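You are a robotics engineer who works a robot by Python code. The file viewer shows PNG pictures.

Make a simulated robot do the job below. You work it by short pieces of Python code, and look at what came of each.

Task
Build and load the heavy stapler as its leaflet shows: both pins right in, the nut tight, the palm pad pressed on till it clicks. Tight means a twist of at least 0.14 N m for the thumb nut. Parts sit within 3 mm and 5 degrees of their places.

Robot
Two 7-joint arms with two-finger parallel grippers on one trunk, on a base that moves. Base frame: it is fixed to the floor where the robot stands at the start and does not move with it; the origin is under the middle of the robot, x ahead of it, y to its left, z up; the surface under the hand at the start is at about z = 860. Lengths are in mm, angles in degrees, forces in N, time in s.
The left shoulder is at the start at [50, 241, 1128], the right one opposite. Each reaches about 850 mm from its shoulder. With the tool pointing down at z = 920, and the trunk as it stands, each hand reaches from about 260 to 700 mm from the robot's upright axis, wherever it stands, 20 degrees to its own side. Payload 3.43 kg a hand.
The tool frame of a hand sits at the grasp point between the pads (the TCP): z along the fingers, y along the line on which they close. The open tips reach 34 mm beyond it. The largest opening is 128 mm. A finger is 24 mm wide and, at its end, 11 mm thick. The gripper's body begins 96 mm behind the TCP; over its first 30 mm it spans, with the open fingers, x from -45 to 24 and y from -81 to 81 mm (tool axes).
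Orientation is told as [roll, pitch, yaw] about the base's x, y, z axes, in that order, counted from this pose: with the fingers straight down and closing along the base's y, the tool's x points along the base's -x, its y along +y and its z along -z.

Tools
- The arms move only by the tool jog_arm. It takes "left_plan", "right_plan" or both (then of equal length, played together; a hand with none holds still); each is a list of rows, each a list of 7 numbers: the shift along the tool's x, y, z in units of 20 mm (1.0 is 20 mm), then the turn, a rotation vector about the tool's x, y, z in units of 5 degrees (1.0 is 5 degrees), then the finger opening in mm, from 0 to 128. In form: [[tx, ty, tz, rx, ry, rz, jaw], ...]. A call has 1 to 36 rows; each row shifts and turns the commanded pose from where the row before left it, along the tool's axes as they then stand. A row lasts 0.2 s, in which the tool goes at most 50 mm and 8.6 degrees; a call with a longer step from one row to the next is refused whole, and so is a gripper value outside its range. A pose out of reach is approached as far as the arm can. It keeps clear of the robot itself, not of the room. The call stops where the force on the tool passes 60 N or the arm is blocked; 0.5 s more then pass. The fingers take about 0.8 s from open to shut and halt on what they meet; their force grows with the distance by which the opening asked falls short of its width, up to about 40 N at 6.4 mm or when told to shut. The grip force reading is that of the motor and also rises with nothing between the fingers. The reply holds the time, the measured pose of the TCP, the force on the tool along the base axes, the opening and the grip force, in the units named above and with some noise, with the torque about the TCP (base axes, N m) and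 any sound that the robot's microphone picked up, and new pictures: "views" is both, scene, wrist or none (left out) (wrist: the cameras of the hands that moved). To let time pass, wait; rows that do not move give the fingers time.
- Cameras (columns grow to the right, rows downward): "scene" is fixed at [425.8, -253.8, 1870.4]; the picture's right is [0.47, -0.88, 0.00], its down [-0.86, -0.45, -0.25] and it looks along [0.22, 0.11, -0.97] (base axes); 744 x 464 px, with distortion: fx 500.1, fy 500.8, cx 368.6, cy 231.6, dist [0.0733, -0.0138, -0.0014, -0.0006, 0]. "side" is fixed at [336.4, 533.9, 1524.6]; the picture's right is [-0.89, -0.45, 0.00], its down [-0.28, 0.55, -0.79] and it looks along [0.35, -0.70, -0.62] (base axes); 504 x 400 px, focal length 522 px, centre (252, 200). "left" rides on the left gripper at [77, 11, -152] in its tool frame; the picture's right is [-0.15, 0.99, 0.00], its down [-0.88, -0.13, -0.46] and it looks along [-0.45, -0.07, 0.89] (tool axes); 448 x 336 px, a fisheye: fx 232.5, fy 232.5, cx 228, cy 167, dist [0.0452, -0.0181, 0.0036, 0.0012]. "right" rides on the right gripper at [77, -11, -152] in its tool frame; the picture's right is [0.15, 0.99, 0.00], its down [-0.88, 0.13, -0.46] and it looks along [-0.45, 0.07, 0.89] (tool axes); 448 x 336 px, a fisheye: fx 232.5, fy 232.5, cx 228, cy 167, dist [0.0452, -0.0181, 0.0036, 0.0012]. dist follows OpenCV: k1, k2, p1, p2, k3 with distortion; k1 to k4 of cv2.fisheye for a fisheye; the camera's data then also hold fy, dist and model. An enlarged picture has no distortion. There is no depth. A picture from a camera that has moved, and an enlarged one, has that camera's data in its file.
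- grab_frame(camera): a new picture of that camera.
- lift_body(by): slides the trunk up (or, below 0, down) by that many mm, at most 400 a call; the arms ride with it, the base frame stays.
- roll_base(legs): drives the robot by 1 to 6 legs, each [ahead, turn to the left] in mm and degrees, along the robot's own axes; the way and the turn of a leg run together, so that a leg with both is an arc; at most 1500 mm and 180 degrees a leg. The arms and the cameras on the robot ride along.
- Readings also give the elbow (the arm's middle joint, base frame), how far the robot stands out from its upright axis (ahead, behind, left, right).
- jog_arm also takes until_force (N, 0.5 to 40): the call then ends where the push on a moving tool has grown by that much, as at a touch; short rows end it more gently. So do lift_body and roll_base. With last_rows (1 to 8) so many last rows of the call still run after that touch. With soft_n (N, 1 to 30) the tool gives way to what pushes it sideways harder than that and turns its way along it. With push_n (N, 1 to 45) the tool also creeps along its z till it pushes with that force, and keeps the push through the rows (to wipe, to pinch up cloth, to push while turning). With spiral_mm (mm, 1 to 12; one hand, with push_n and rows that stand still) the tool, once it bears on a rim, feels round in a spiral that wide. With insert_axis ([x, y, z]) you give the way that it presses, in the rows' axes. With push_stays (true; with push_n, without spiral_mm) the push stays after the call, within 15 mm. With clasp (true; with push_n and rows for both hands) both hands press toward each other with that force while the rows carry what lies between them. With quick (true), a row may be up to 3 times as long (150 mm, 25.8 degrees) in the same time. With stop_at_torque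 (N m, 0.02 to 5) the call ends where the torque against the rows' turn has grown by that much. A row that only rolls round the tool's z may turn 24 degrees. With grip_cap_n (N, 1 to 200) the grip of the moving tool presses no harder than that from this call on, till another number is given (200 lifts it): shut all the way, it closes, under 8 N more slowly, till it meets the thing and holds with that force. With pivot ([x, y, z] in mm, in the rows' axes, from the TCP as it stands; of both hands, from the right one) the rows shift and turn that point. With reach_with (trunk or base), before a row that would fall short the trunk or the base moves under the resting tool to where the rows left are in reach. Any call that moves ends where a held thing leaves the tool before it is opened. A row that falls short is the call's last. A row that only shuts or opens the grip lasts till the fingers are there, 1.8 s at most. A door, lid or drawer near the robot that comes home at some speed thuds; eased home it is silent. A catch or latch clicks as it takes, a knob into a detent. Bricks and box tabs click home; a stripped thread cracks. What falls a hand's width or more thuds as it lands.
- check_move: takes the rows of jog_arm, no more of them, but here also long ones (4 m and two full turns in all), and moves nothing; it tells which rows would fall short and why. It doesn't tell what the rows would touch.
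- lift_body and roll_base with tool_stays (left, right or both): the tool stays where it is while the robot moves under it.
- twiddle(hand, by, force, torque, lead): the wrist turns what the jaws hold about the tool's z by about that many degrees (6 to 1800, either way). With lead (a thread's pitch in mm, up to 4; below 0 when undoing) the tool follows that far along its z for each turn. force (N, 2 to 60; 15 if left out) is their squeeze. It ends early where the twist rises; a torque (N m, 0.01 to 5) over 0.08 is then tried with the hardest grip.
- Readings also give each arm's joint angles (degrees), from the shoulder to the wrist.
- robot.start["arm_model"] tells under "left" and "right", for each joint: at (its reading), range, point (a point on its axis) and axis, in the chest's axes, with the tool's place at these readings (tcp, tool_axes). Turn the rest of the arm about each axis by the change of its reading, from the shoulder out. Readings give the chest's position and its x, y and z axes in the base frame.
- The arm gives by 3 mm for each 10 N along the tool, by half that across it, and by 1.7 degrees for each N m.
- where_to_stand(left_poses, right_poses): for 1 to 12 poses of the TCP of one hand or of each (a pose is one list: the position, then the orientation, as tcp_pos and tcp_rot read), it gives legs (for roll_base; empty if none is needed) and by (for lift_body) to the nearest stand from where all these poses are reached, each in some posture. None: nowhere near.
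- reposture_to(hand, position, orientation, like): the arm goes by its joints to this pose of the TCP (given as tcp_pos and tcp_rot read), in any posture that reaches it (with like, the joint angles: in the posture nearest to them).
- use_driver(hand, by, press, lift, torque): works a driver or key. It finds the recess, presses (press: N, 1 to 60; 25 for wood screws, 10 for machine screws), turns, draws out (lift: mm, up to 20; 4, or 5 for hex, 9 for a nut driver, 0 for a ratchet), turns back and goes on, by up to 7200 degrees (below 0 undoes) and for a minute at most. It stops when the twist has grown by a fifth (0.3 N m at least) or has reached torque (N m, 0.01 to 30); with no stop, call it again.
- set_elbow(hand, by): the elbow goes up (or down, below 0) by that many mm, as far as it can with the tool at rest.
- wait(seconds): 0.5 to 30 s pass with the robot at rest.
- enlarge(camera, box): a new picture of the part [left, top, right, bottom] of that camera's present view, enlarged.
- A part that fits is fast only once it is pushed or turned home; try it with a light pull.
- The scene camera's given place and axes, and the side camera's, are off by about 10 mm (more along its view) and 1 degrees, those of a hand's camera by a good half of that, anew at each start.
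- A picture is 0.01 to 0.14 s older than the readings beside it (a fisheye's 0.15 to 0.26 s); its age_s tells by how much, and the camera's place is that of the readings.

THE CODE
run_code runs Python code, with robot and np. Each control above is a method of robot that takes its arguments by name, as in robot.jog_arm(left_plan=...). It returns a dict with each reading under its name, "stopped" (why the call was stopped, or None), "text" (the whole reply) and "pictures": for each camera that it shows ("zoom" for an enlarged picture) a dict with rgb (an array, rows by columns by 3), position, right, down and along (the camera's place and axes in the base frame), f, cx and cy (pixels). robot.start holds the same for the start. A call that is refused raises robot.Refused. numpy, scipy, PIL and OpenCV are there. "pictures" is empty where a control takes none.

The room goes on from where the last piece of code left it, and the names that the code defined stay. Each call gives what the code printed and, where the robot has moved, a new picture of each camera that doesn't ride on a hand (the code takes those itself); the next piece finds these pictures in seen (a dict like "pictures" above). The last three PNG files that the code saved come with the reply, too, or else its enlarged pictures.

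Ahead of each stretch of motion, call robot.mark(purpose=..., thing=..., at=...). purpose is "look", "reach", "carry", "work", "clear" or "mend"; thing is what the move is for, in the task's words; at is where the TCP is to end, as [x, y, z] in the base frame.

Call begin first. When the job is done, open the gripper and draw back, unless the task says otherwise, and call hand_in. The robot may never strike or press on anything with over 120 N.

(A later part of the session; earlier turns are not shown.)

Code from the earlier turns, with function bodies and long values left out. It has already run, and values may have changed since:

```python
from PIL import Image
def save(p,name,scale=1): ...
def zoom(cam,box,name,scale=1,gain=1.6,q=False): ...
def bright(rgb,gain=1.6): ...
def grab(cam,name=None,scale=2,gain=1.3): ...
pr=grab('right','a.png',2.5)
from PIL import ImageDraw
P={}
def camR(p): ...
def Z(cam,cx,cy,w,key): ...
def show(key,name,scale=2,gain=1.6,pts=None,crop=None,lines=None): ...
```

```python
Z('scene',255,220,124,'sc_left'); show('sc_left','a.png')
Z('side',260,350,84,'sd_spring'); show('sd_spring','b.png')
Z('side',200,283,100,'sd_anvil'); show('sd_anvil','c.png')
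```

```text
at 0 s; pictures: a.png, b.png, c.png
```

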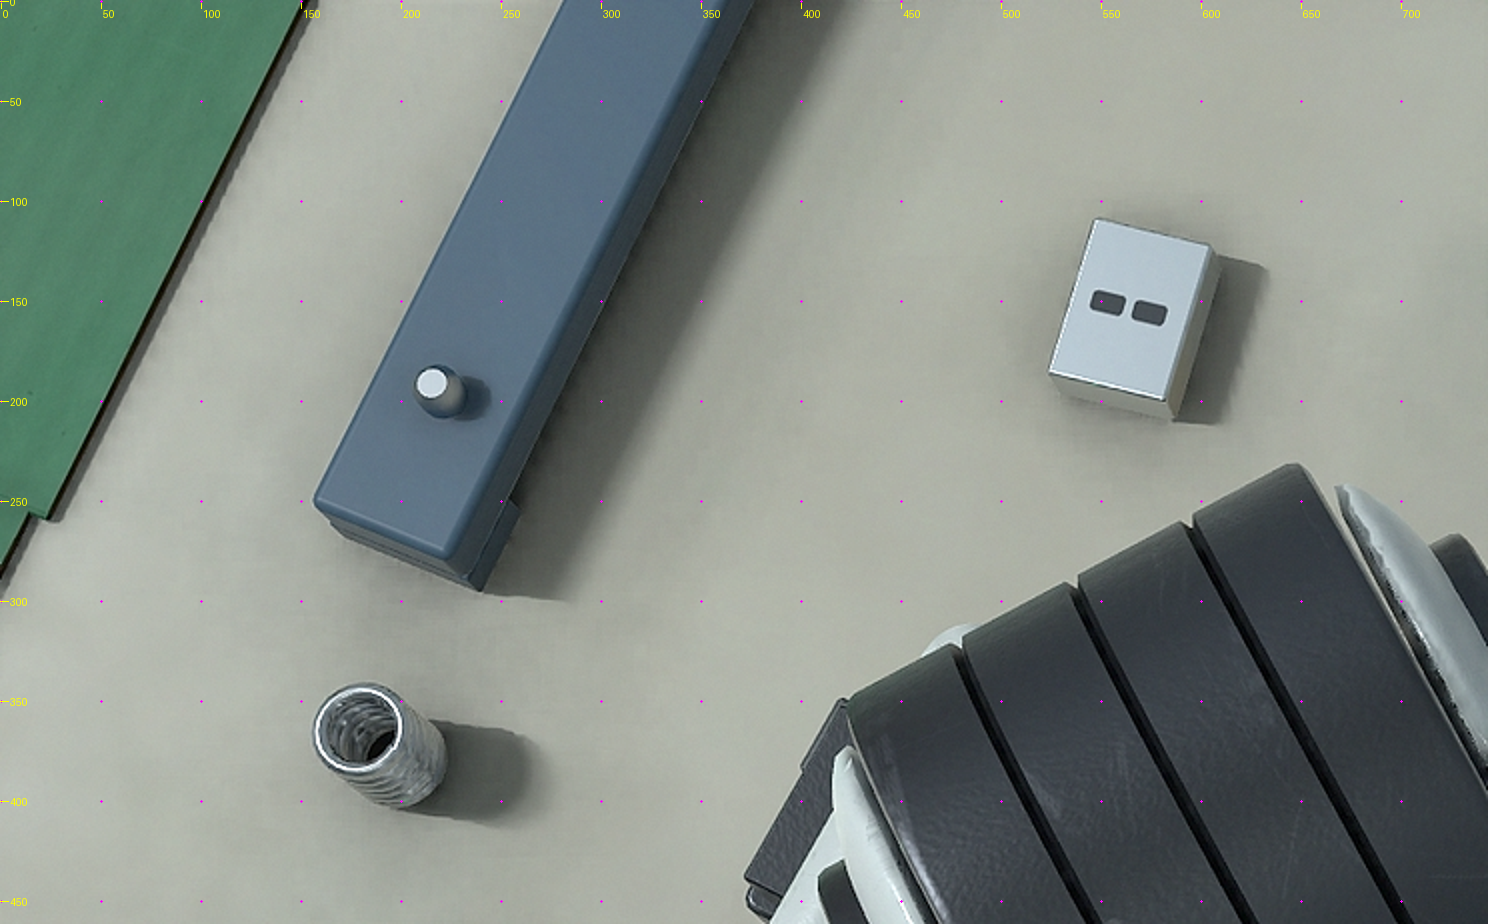

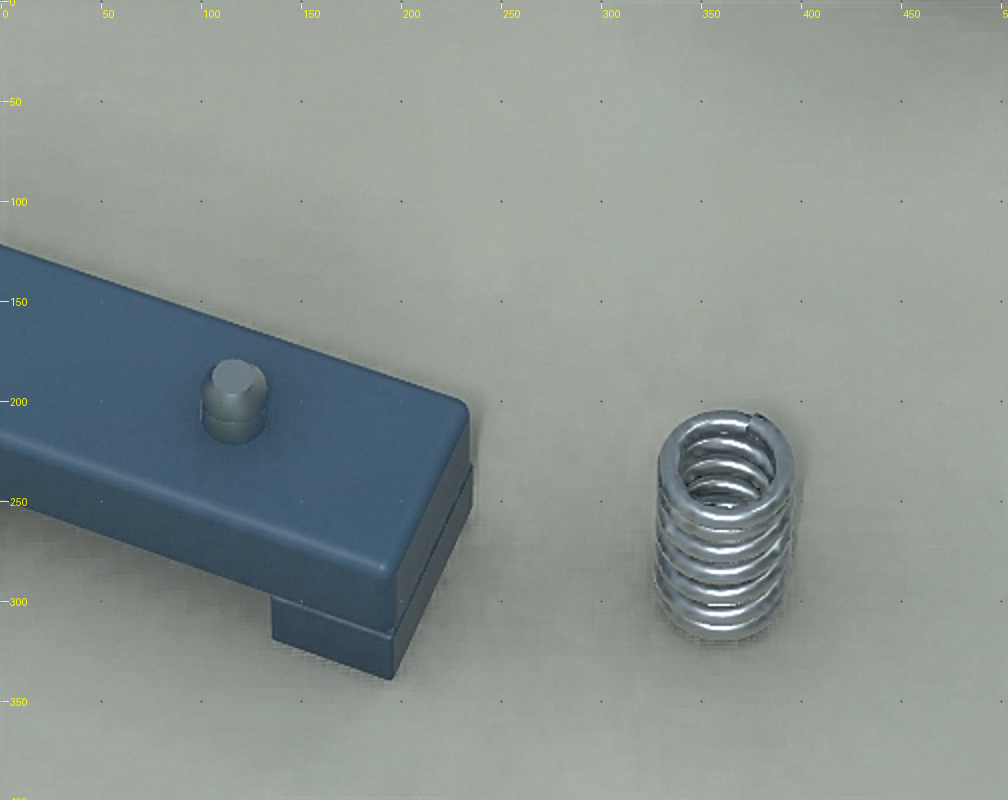

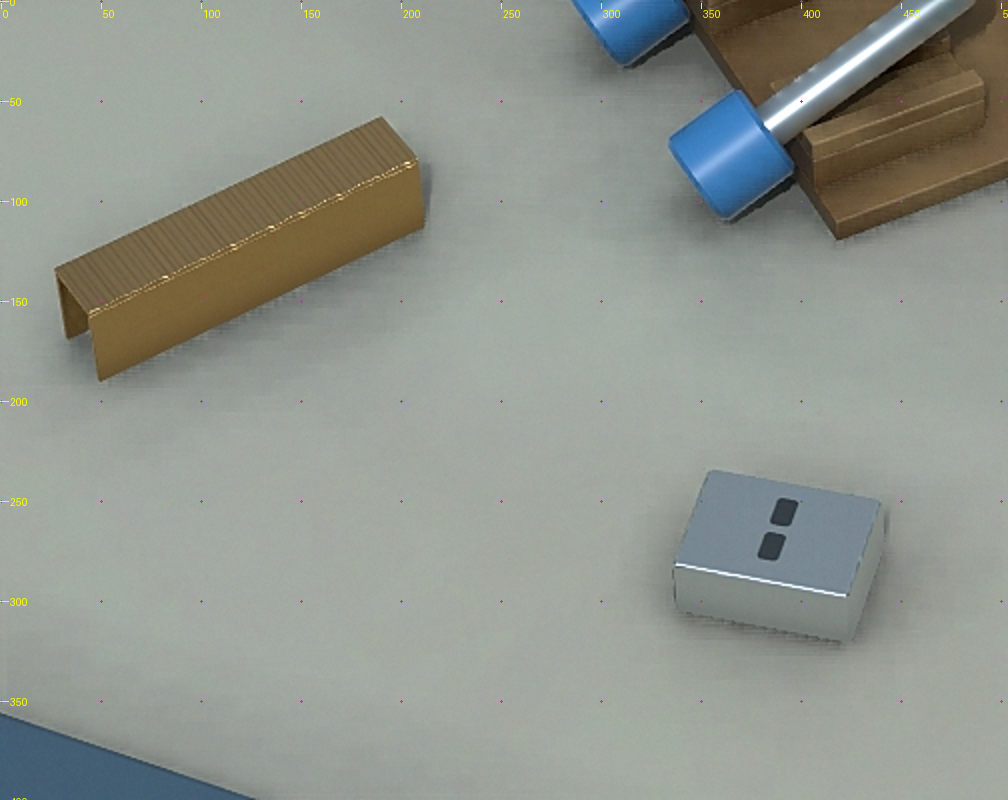

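```python
Z('scene',400,315,124,'sc_front'); show('sc_front','a.png')
Z('side',340,210,84,'sd_front'); show('sd_front','b.png')
Z('right',160,122,110,'r0_front'); show('r0_front','c.png',3,1.3)
```

```text
at 0 s; pictures: a.png, b.png, c.png
```

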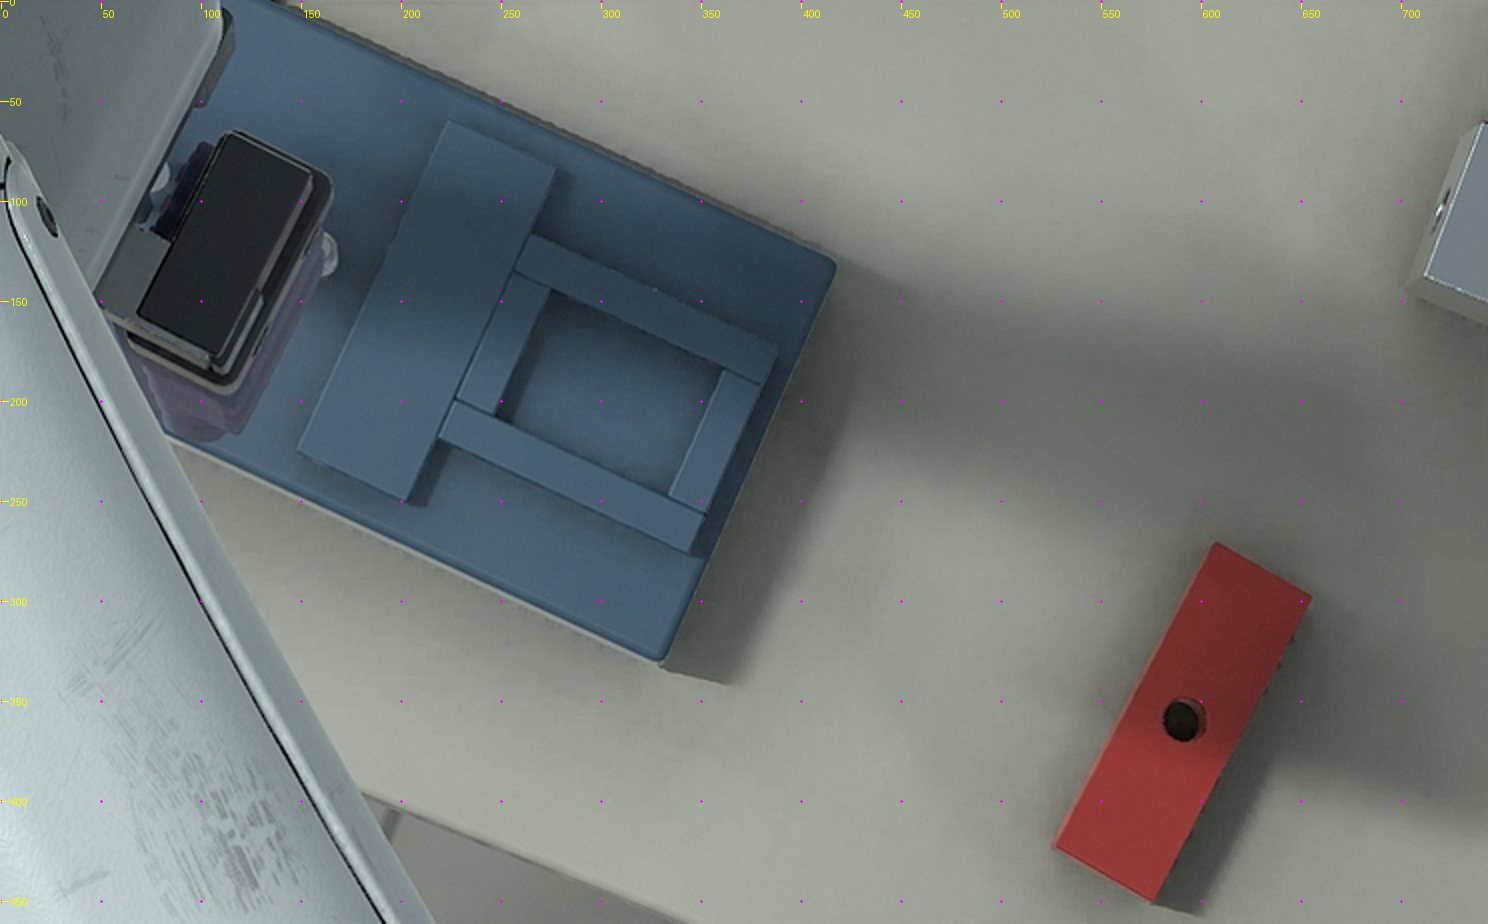

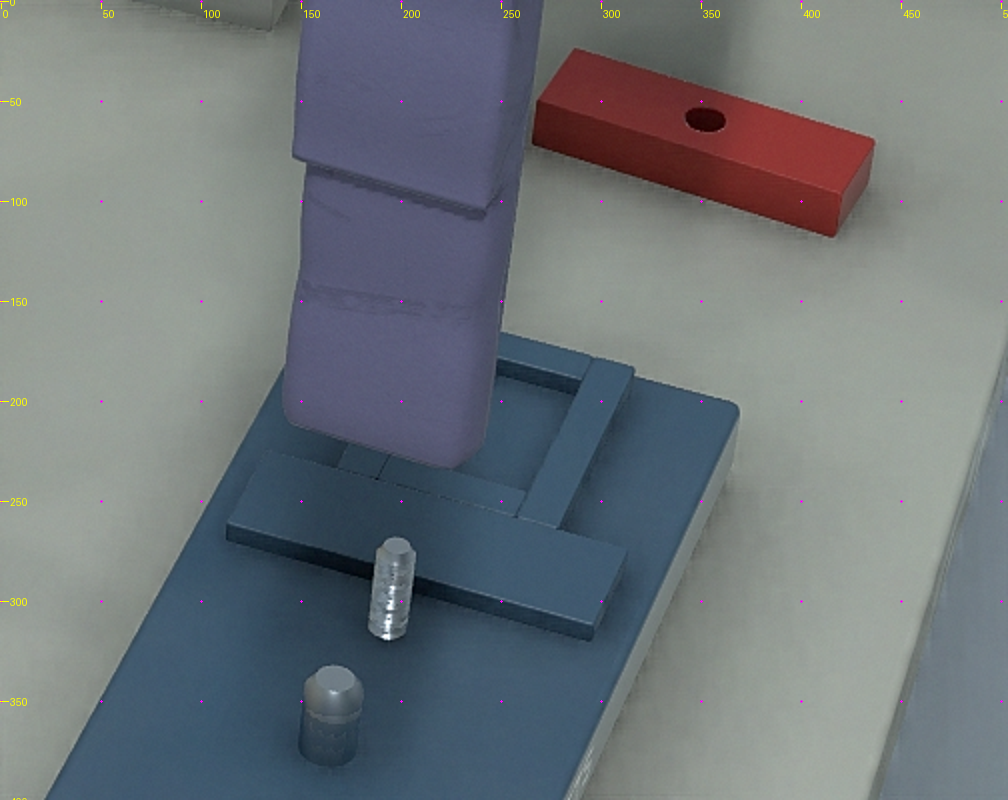

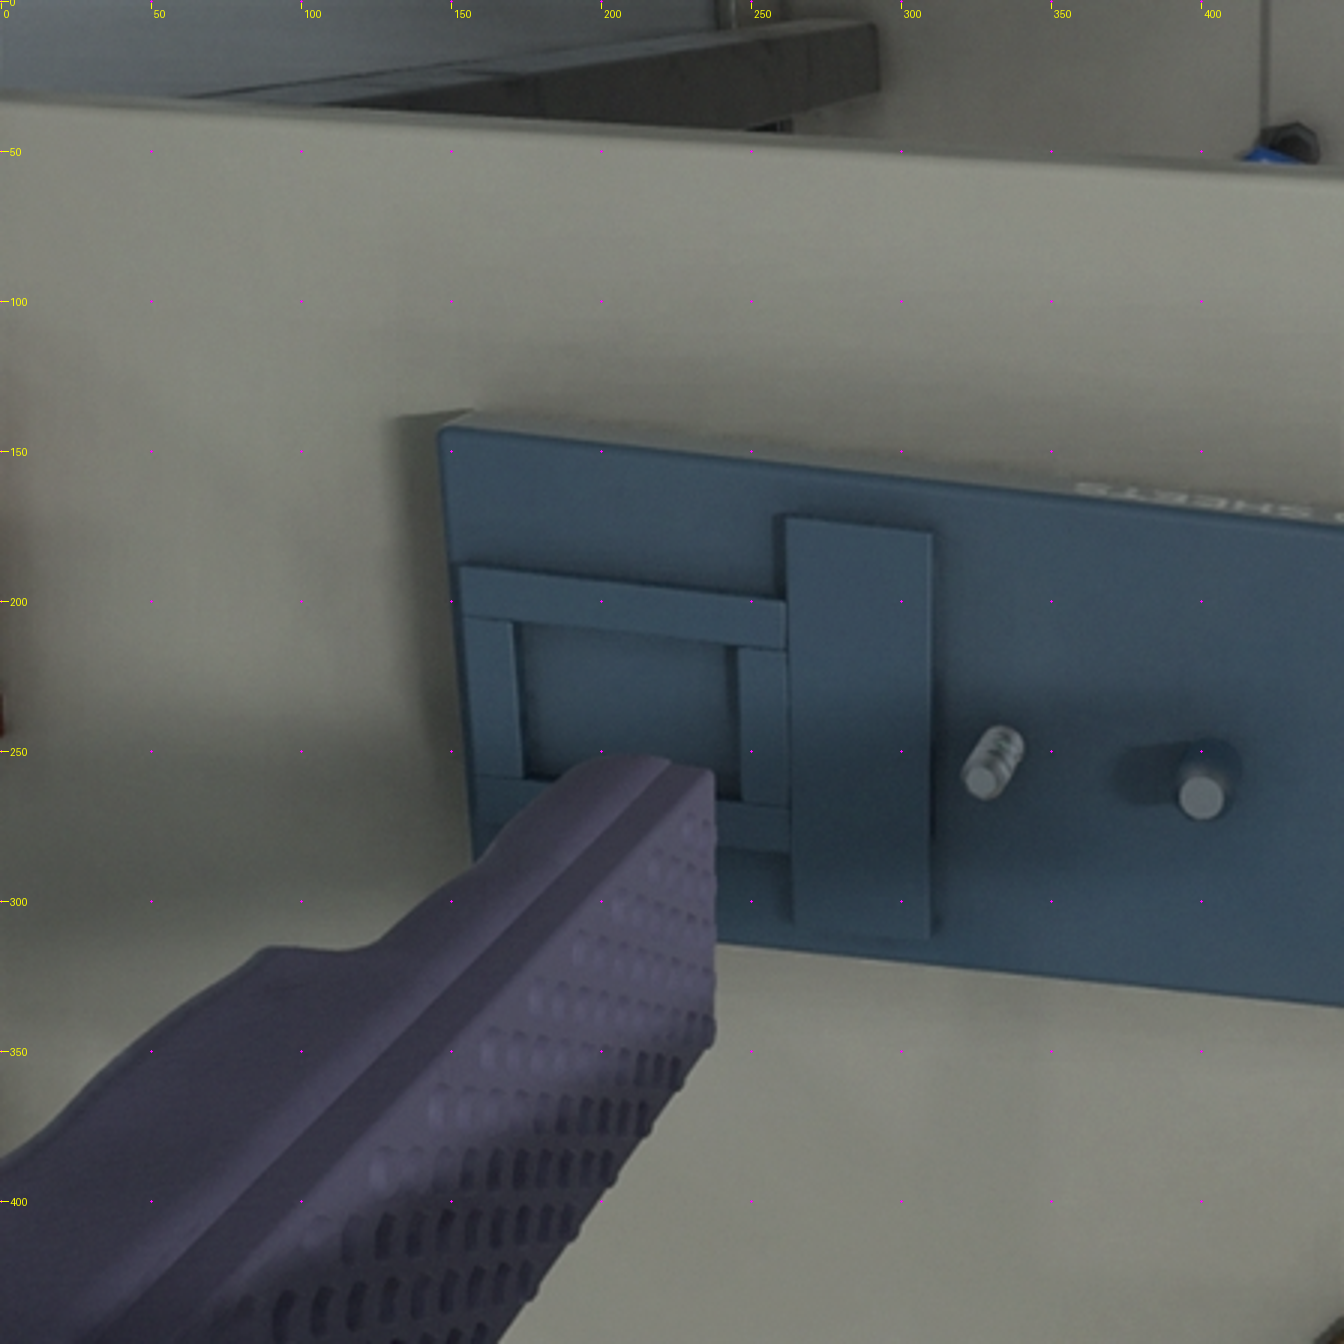

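```python
Z('scene',475,210,124,'sc_mag1'); show('sc_mag1','a.png')
Z('scene',475,272,124,'sc_mag2'); show('sc_mag2','b.png')
Z('side',236,165,84,'sd_mag1'); show('sd_mag1','c.png')
```

```text
at 0 s; pictures: a.png, b.png, c.png
```

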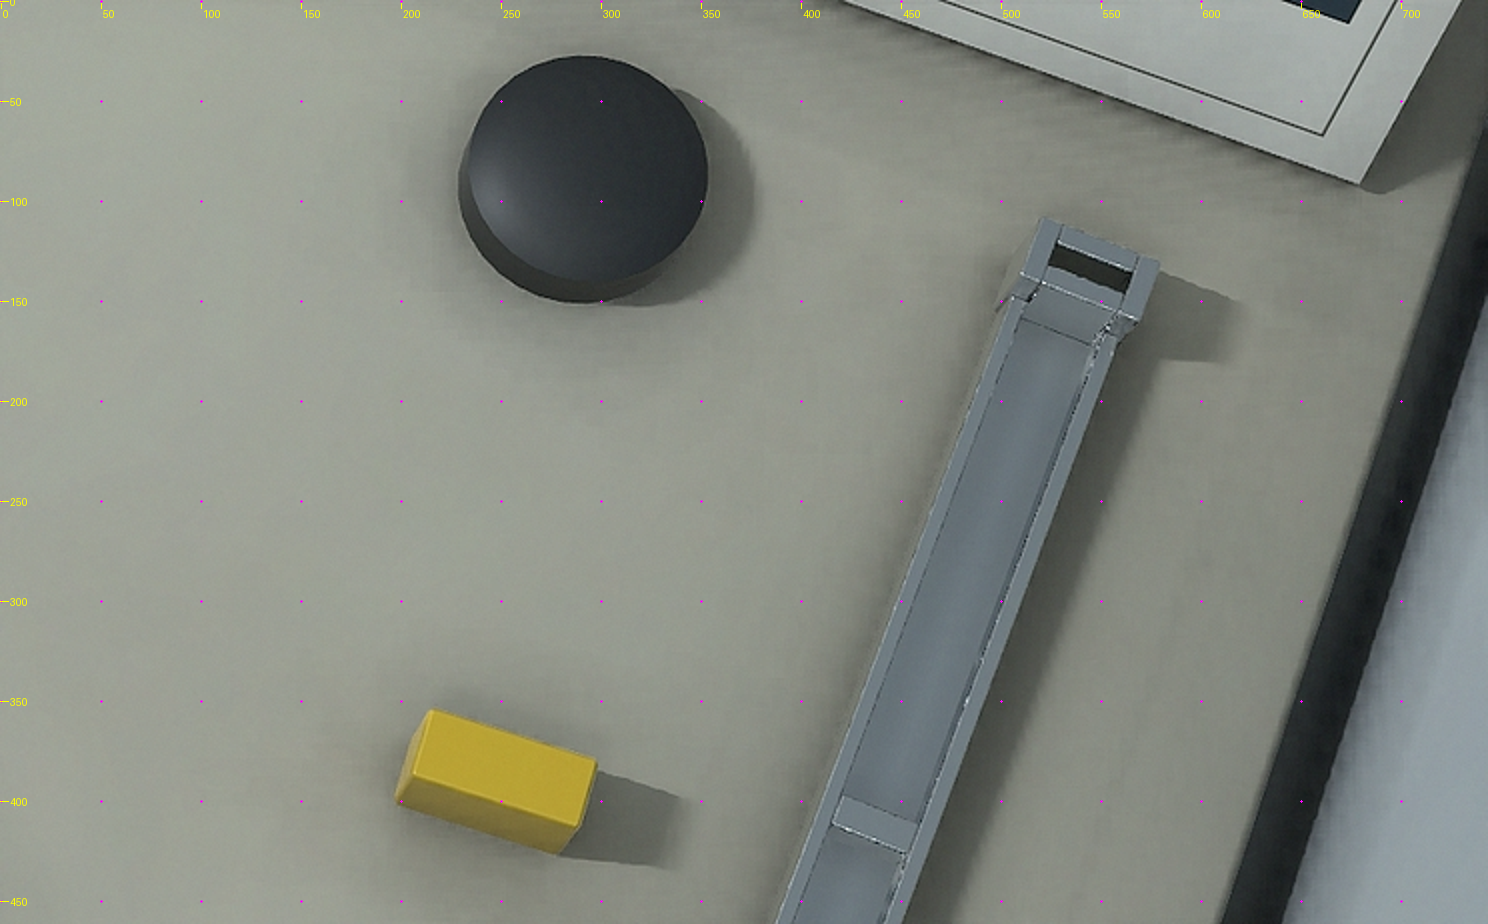

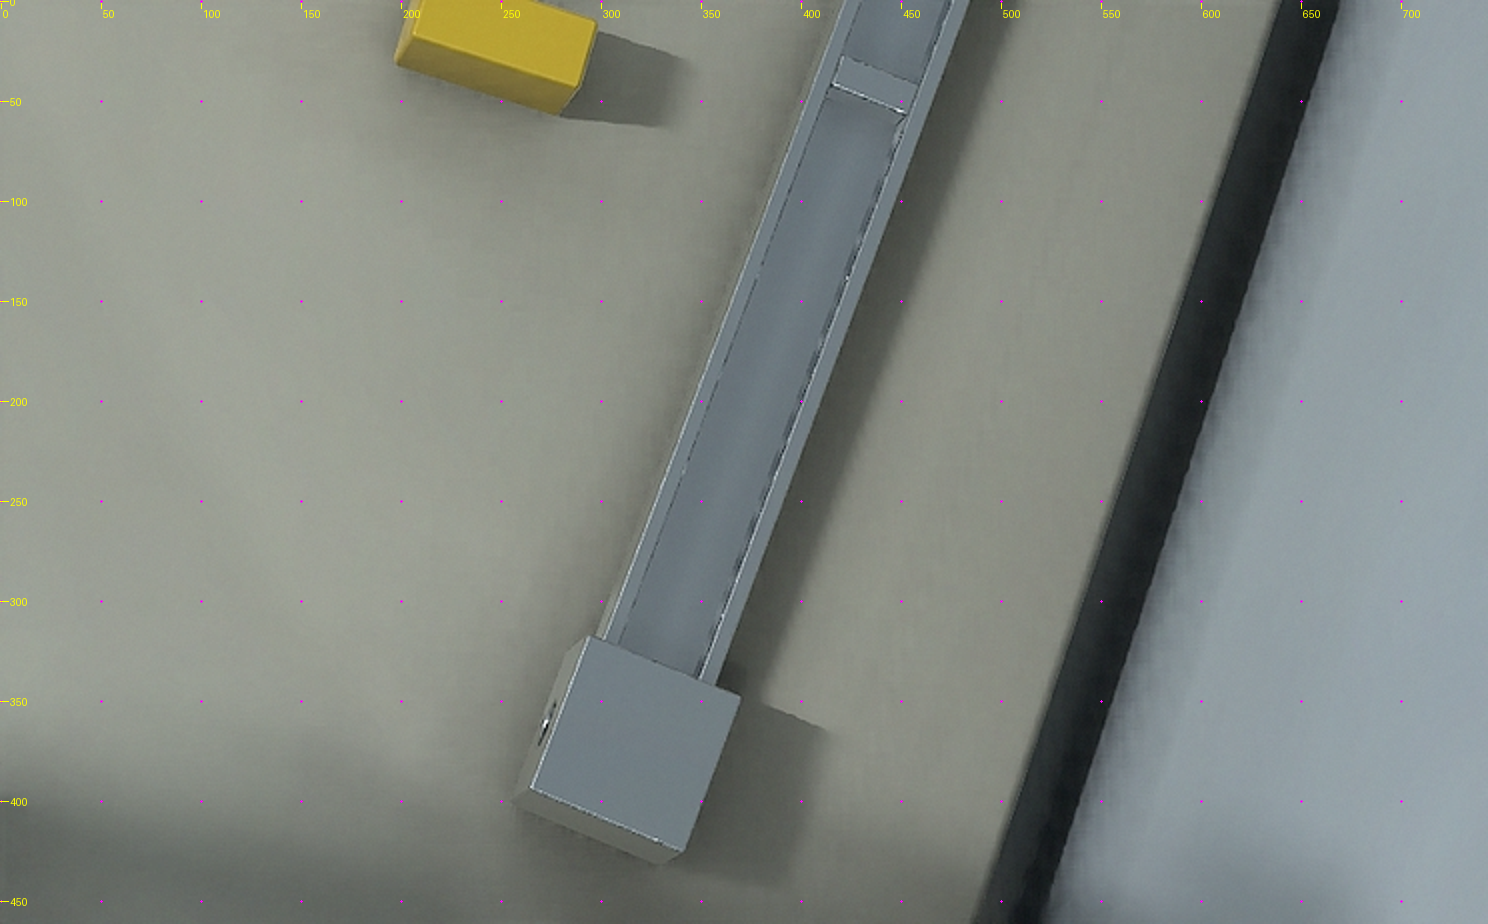

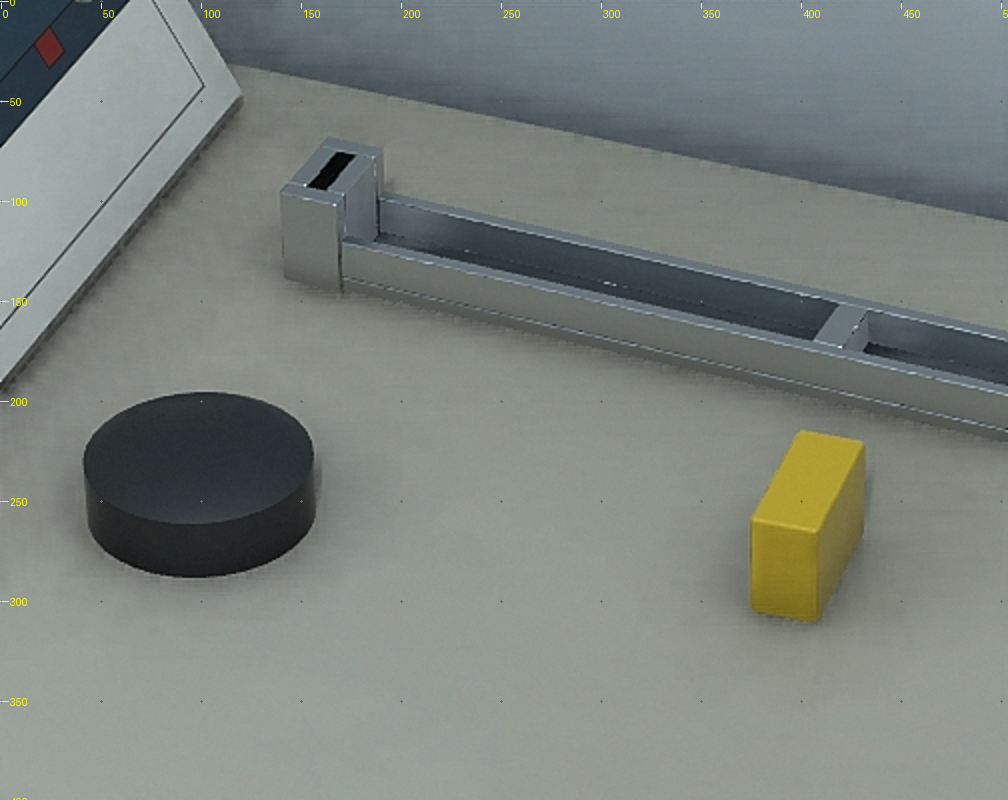

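```python
def Z(cam,cx,cy,w,key):
    H={'scene':464/744,'side':400/504}.get(cam,1)
    h=w*H
    r=robot.enlarge(camera=cam,box=[cx-w/2,cy-h/2,cx+w/2,cy+h/2]); p=r['pictures']['zoom']; p['cam']=cam; P[key]=p
    p['rd']={k:v for k,v in r.items() if k!='pictures'}
    return p
Z('right',232,195,90,'r0_tray'); show('r0_tray','a.png',2,1.3)
Z('right',325,135,100,'r0_tower'); show('r0_tower','b.png',2,1.3)
Z('right',100,150,130,'r0_red'); show('r0_red','c.png',2,1.3)
for k in ['r0_front','r0_tray','r0_tower','r0_red']:
    print({a:b for a,b in P[k].items() if a!='rgb'})
```

```text
{'position': array([ 424.4, -137.9, 1215.6]), 'right': array([-1.458e-01,  9.893e-01,  3.000e-04]), 'down': array([0.88  , 0.1296, 0.457 ]), 'along': array([ 0.452 ,  0.0668, -0.8895]), 'f': 815.8, 'cx': 493.3, 'cy': 403.4, 'age_s': 0.191, 'cam': 'right'}
{'position': array([ 424.4, -137.9, 1215.6]), 'right': array([-1.458e-01,  9.893e-01,  3.000e-04]), 'down': array([0.88  , 0.1296, 0.457 ]), 'along': array([ 0.452 ,  0.0668, -0.8895]), 'f': 1110.4, 'cx': 203.6, 'cy': 83.0, 'age_s': 0.191, 'cam': 'right', 'rd': {'stopped': None, 'text': '4.78 times; it has an f, cx and cy of its own', '4.78 times; it has an f, cx and cy of its own': ''}}
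{'position': array([ 424.4, -137.9, 1215.6]), 'right': array([-1.458e-01,  9.893e-01,  3.000e-04]), 'down': array([0.88  , 0.1296, 0.457 ]), 'along': array([ 0.452 ,  0.0668, -0.8895]), 'f': 819.9, 'cx': -168.5, 'cy': 359.4, 'age_s': 0.191, 'cam': 'right', 'rd': {'stopped': None, 'text': '3.53 times; it has an f, cx and cy of its own', '3.53 times; it has an f, cx and cy of its own': ''}}
{'position': array([ 424.4, -137.9, 1215.6]), 'right': array([-1.458e-01,  9.893e-01,  3.000e-04]), 'down': array([0.88  , 0.1296, 0.457 ]), 'along': array([ 0.452 ,  0.0668, -0.8895]), 'f': 537.2, 'cx': 596.7, 'cy': 278.9, 'age_s': 0.191, 'cam': 'right', 'rd': {'stopped': None, 'text': '2.31 times; it has an f, cx and cy of its own', '2.31 times; it has an f, cx and cy of its own': ''}}
at 0 s; pictures: a.png, b.png, c.png
```

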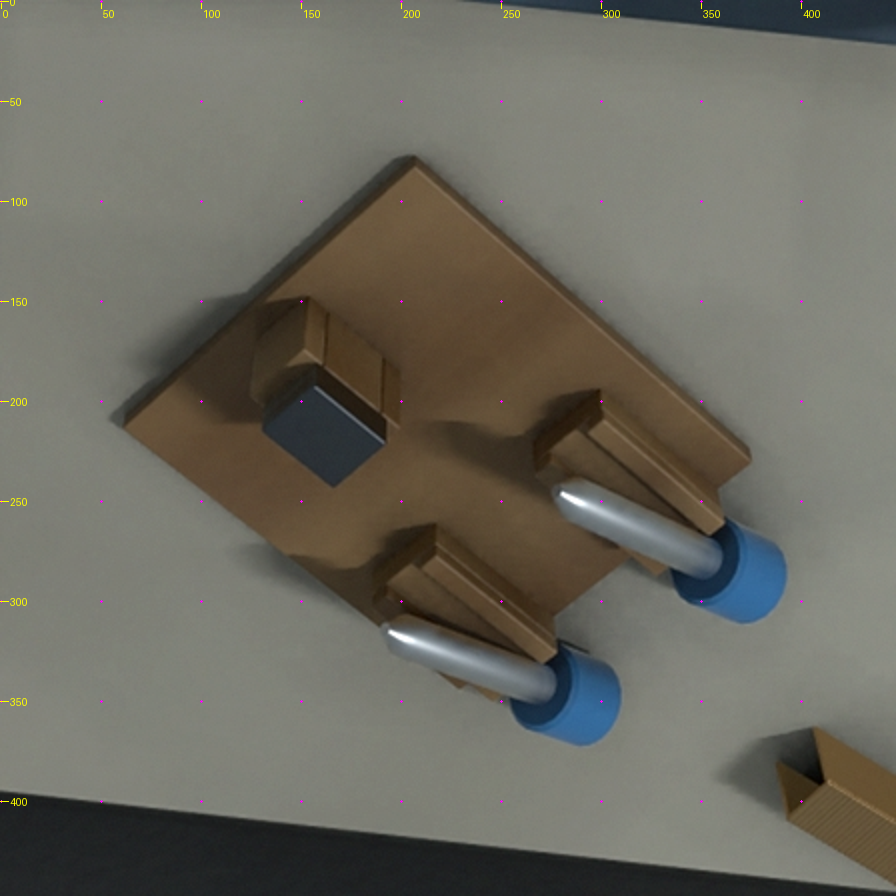

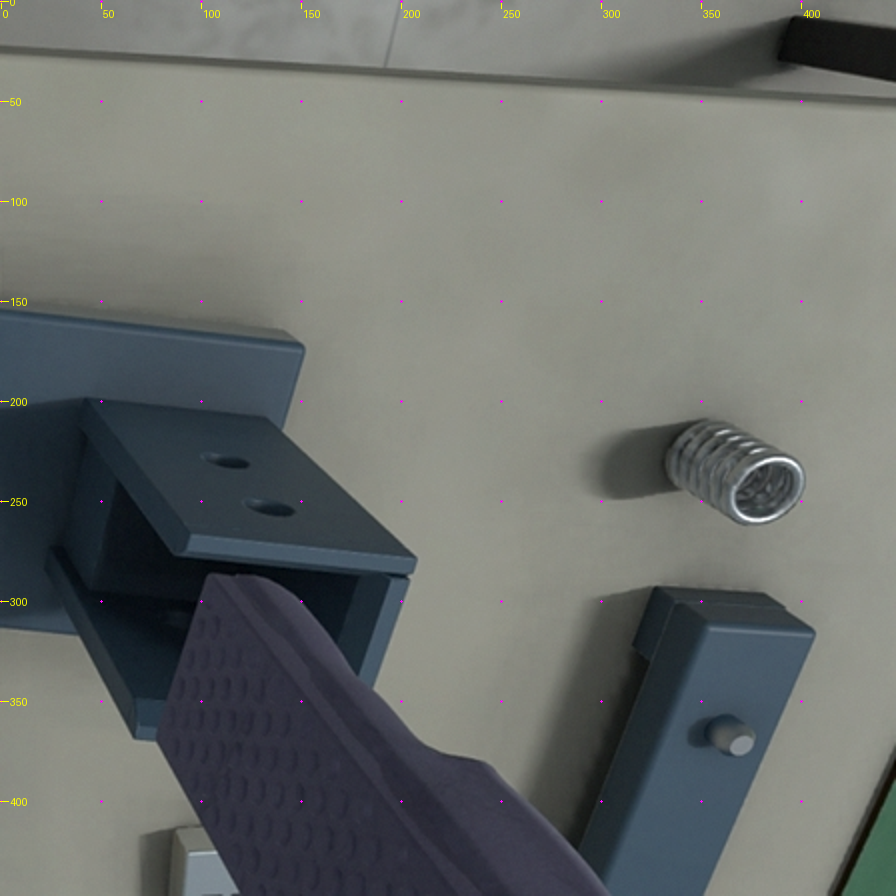

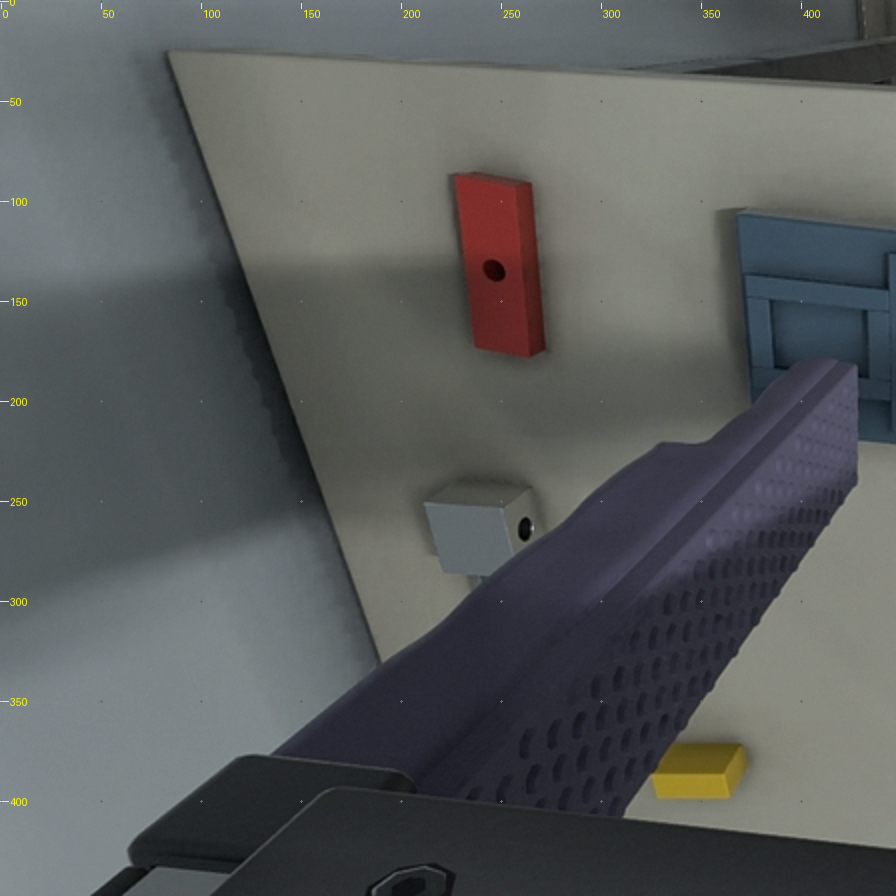

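```python
Z('scene',355,168,124,'sc_nut'); show('sc_nut','a.png')
Z('scene',275,145,124,'sc_lever'); show('sc_lever','b.png')
Z('side',130,310,84,'sd_lever'); show('sd_lever','c.png')
```

```text
at 0 s; pictures: a.png, b.png, c.png
```

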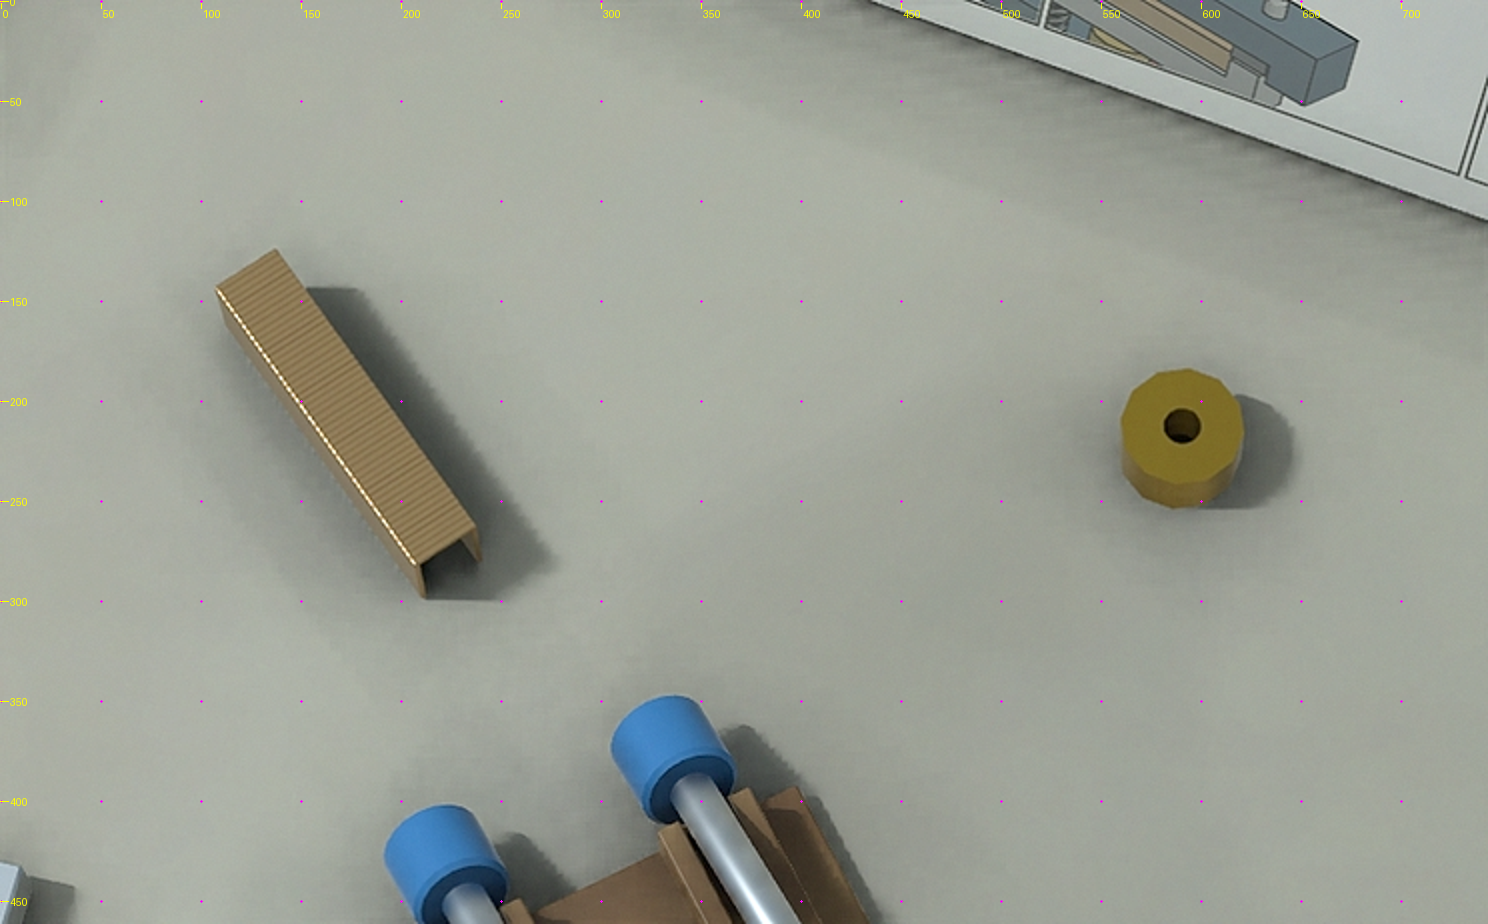

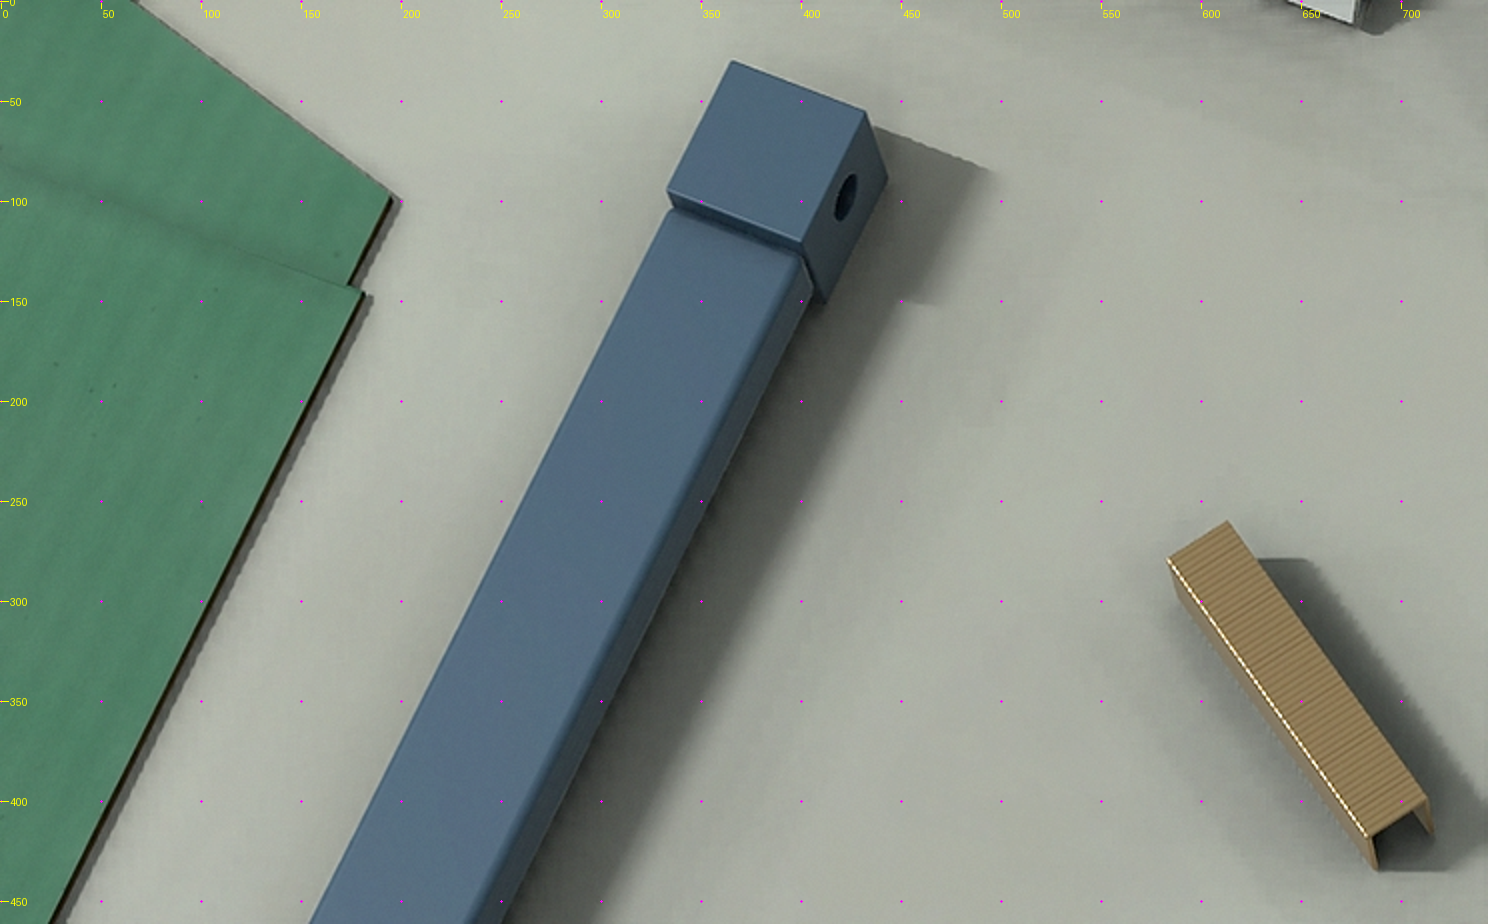

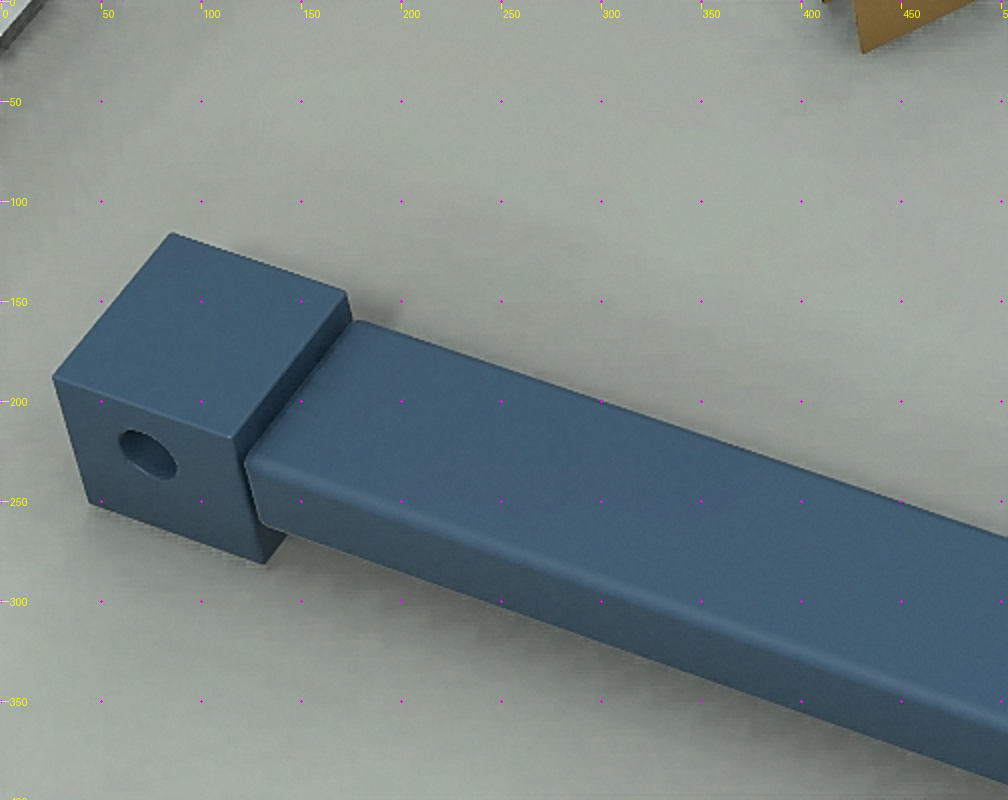

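```python
Z('side',295,170,84,'sd_mag2'); show('sd_mag2','a.png')
Z('side',185,215,84,'sd_nut'); show('sd_nut','b.png')
Z('left',240,205,84,'l0_tower'); show('l0_tower','c.png',2,1.3)
```

```text
at 0 s; pictures: a.png, b.png, c.png
```

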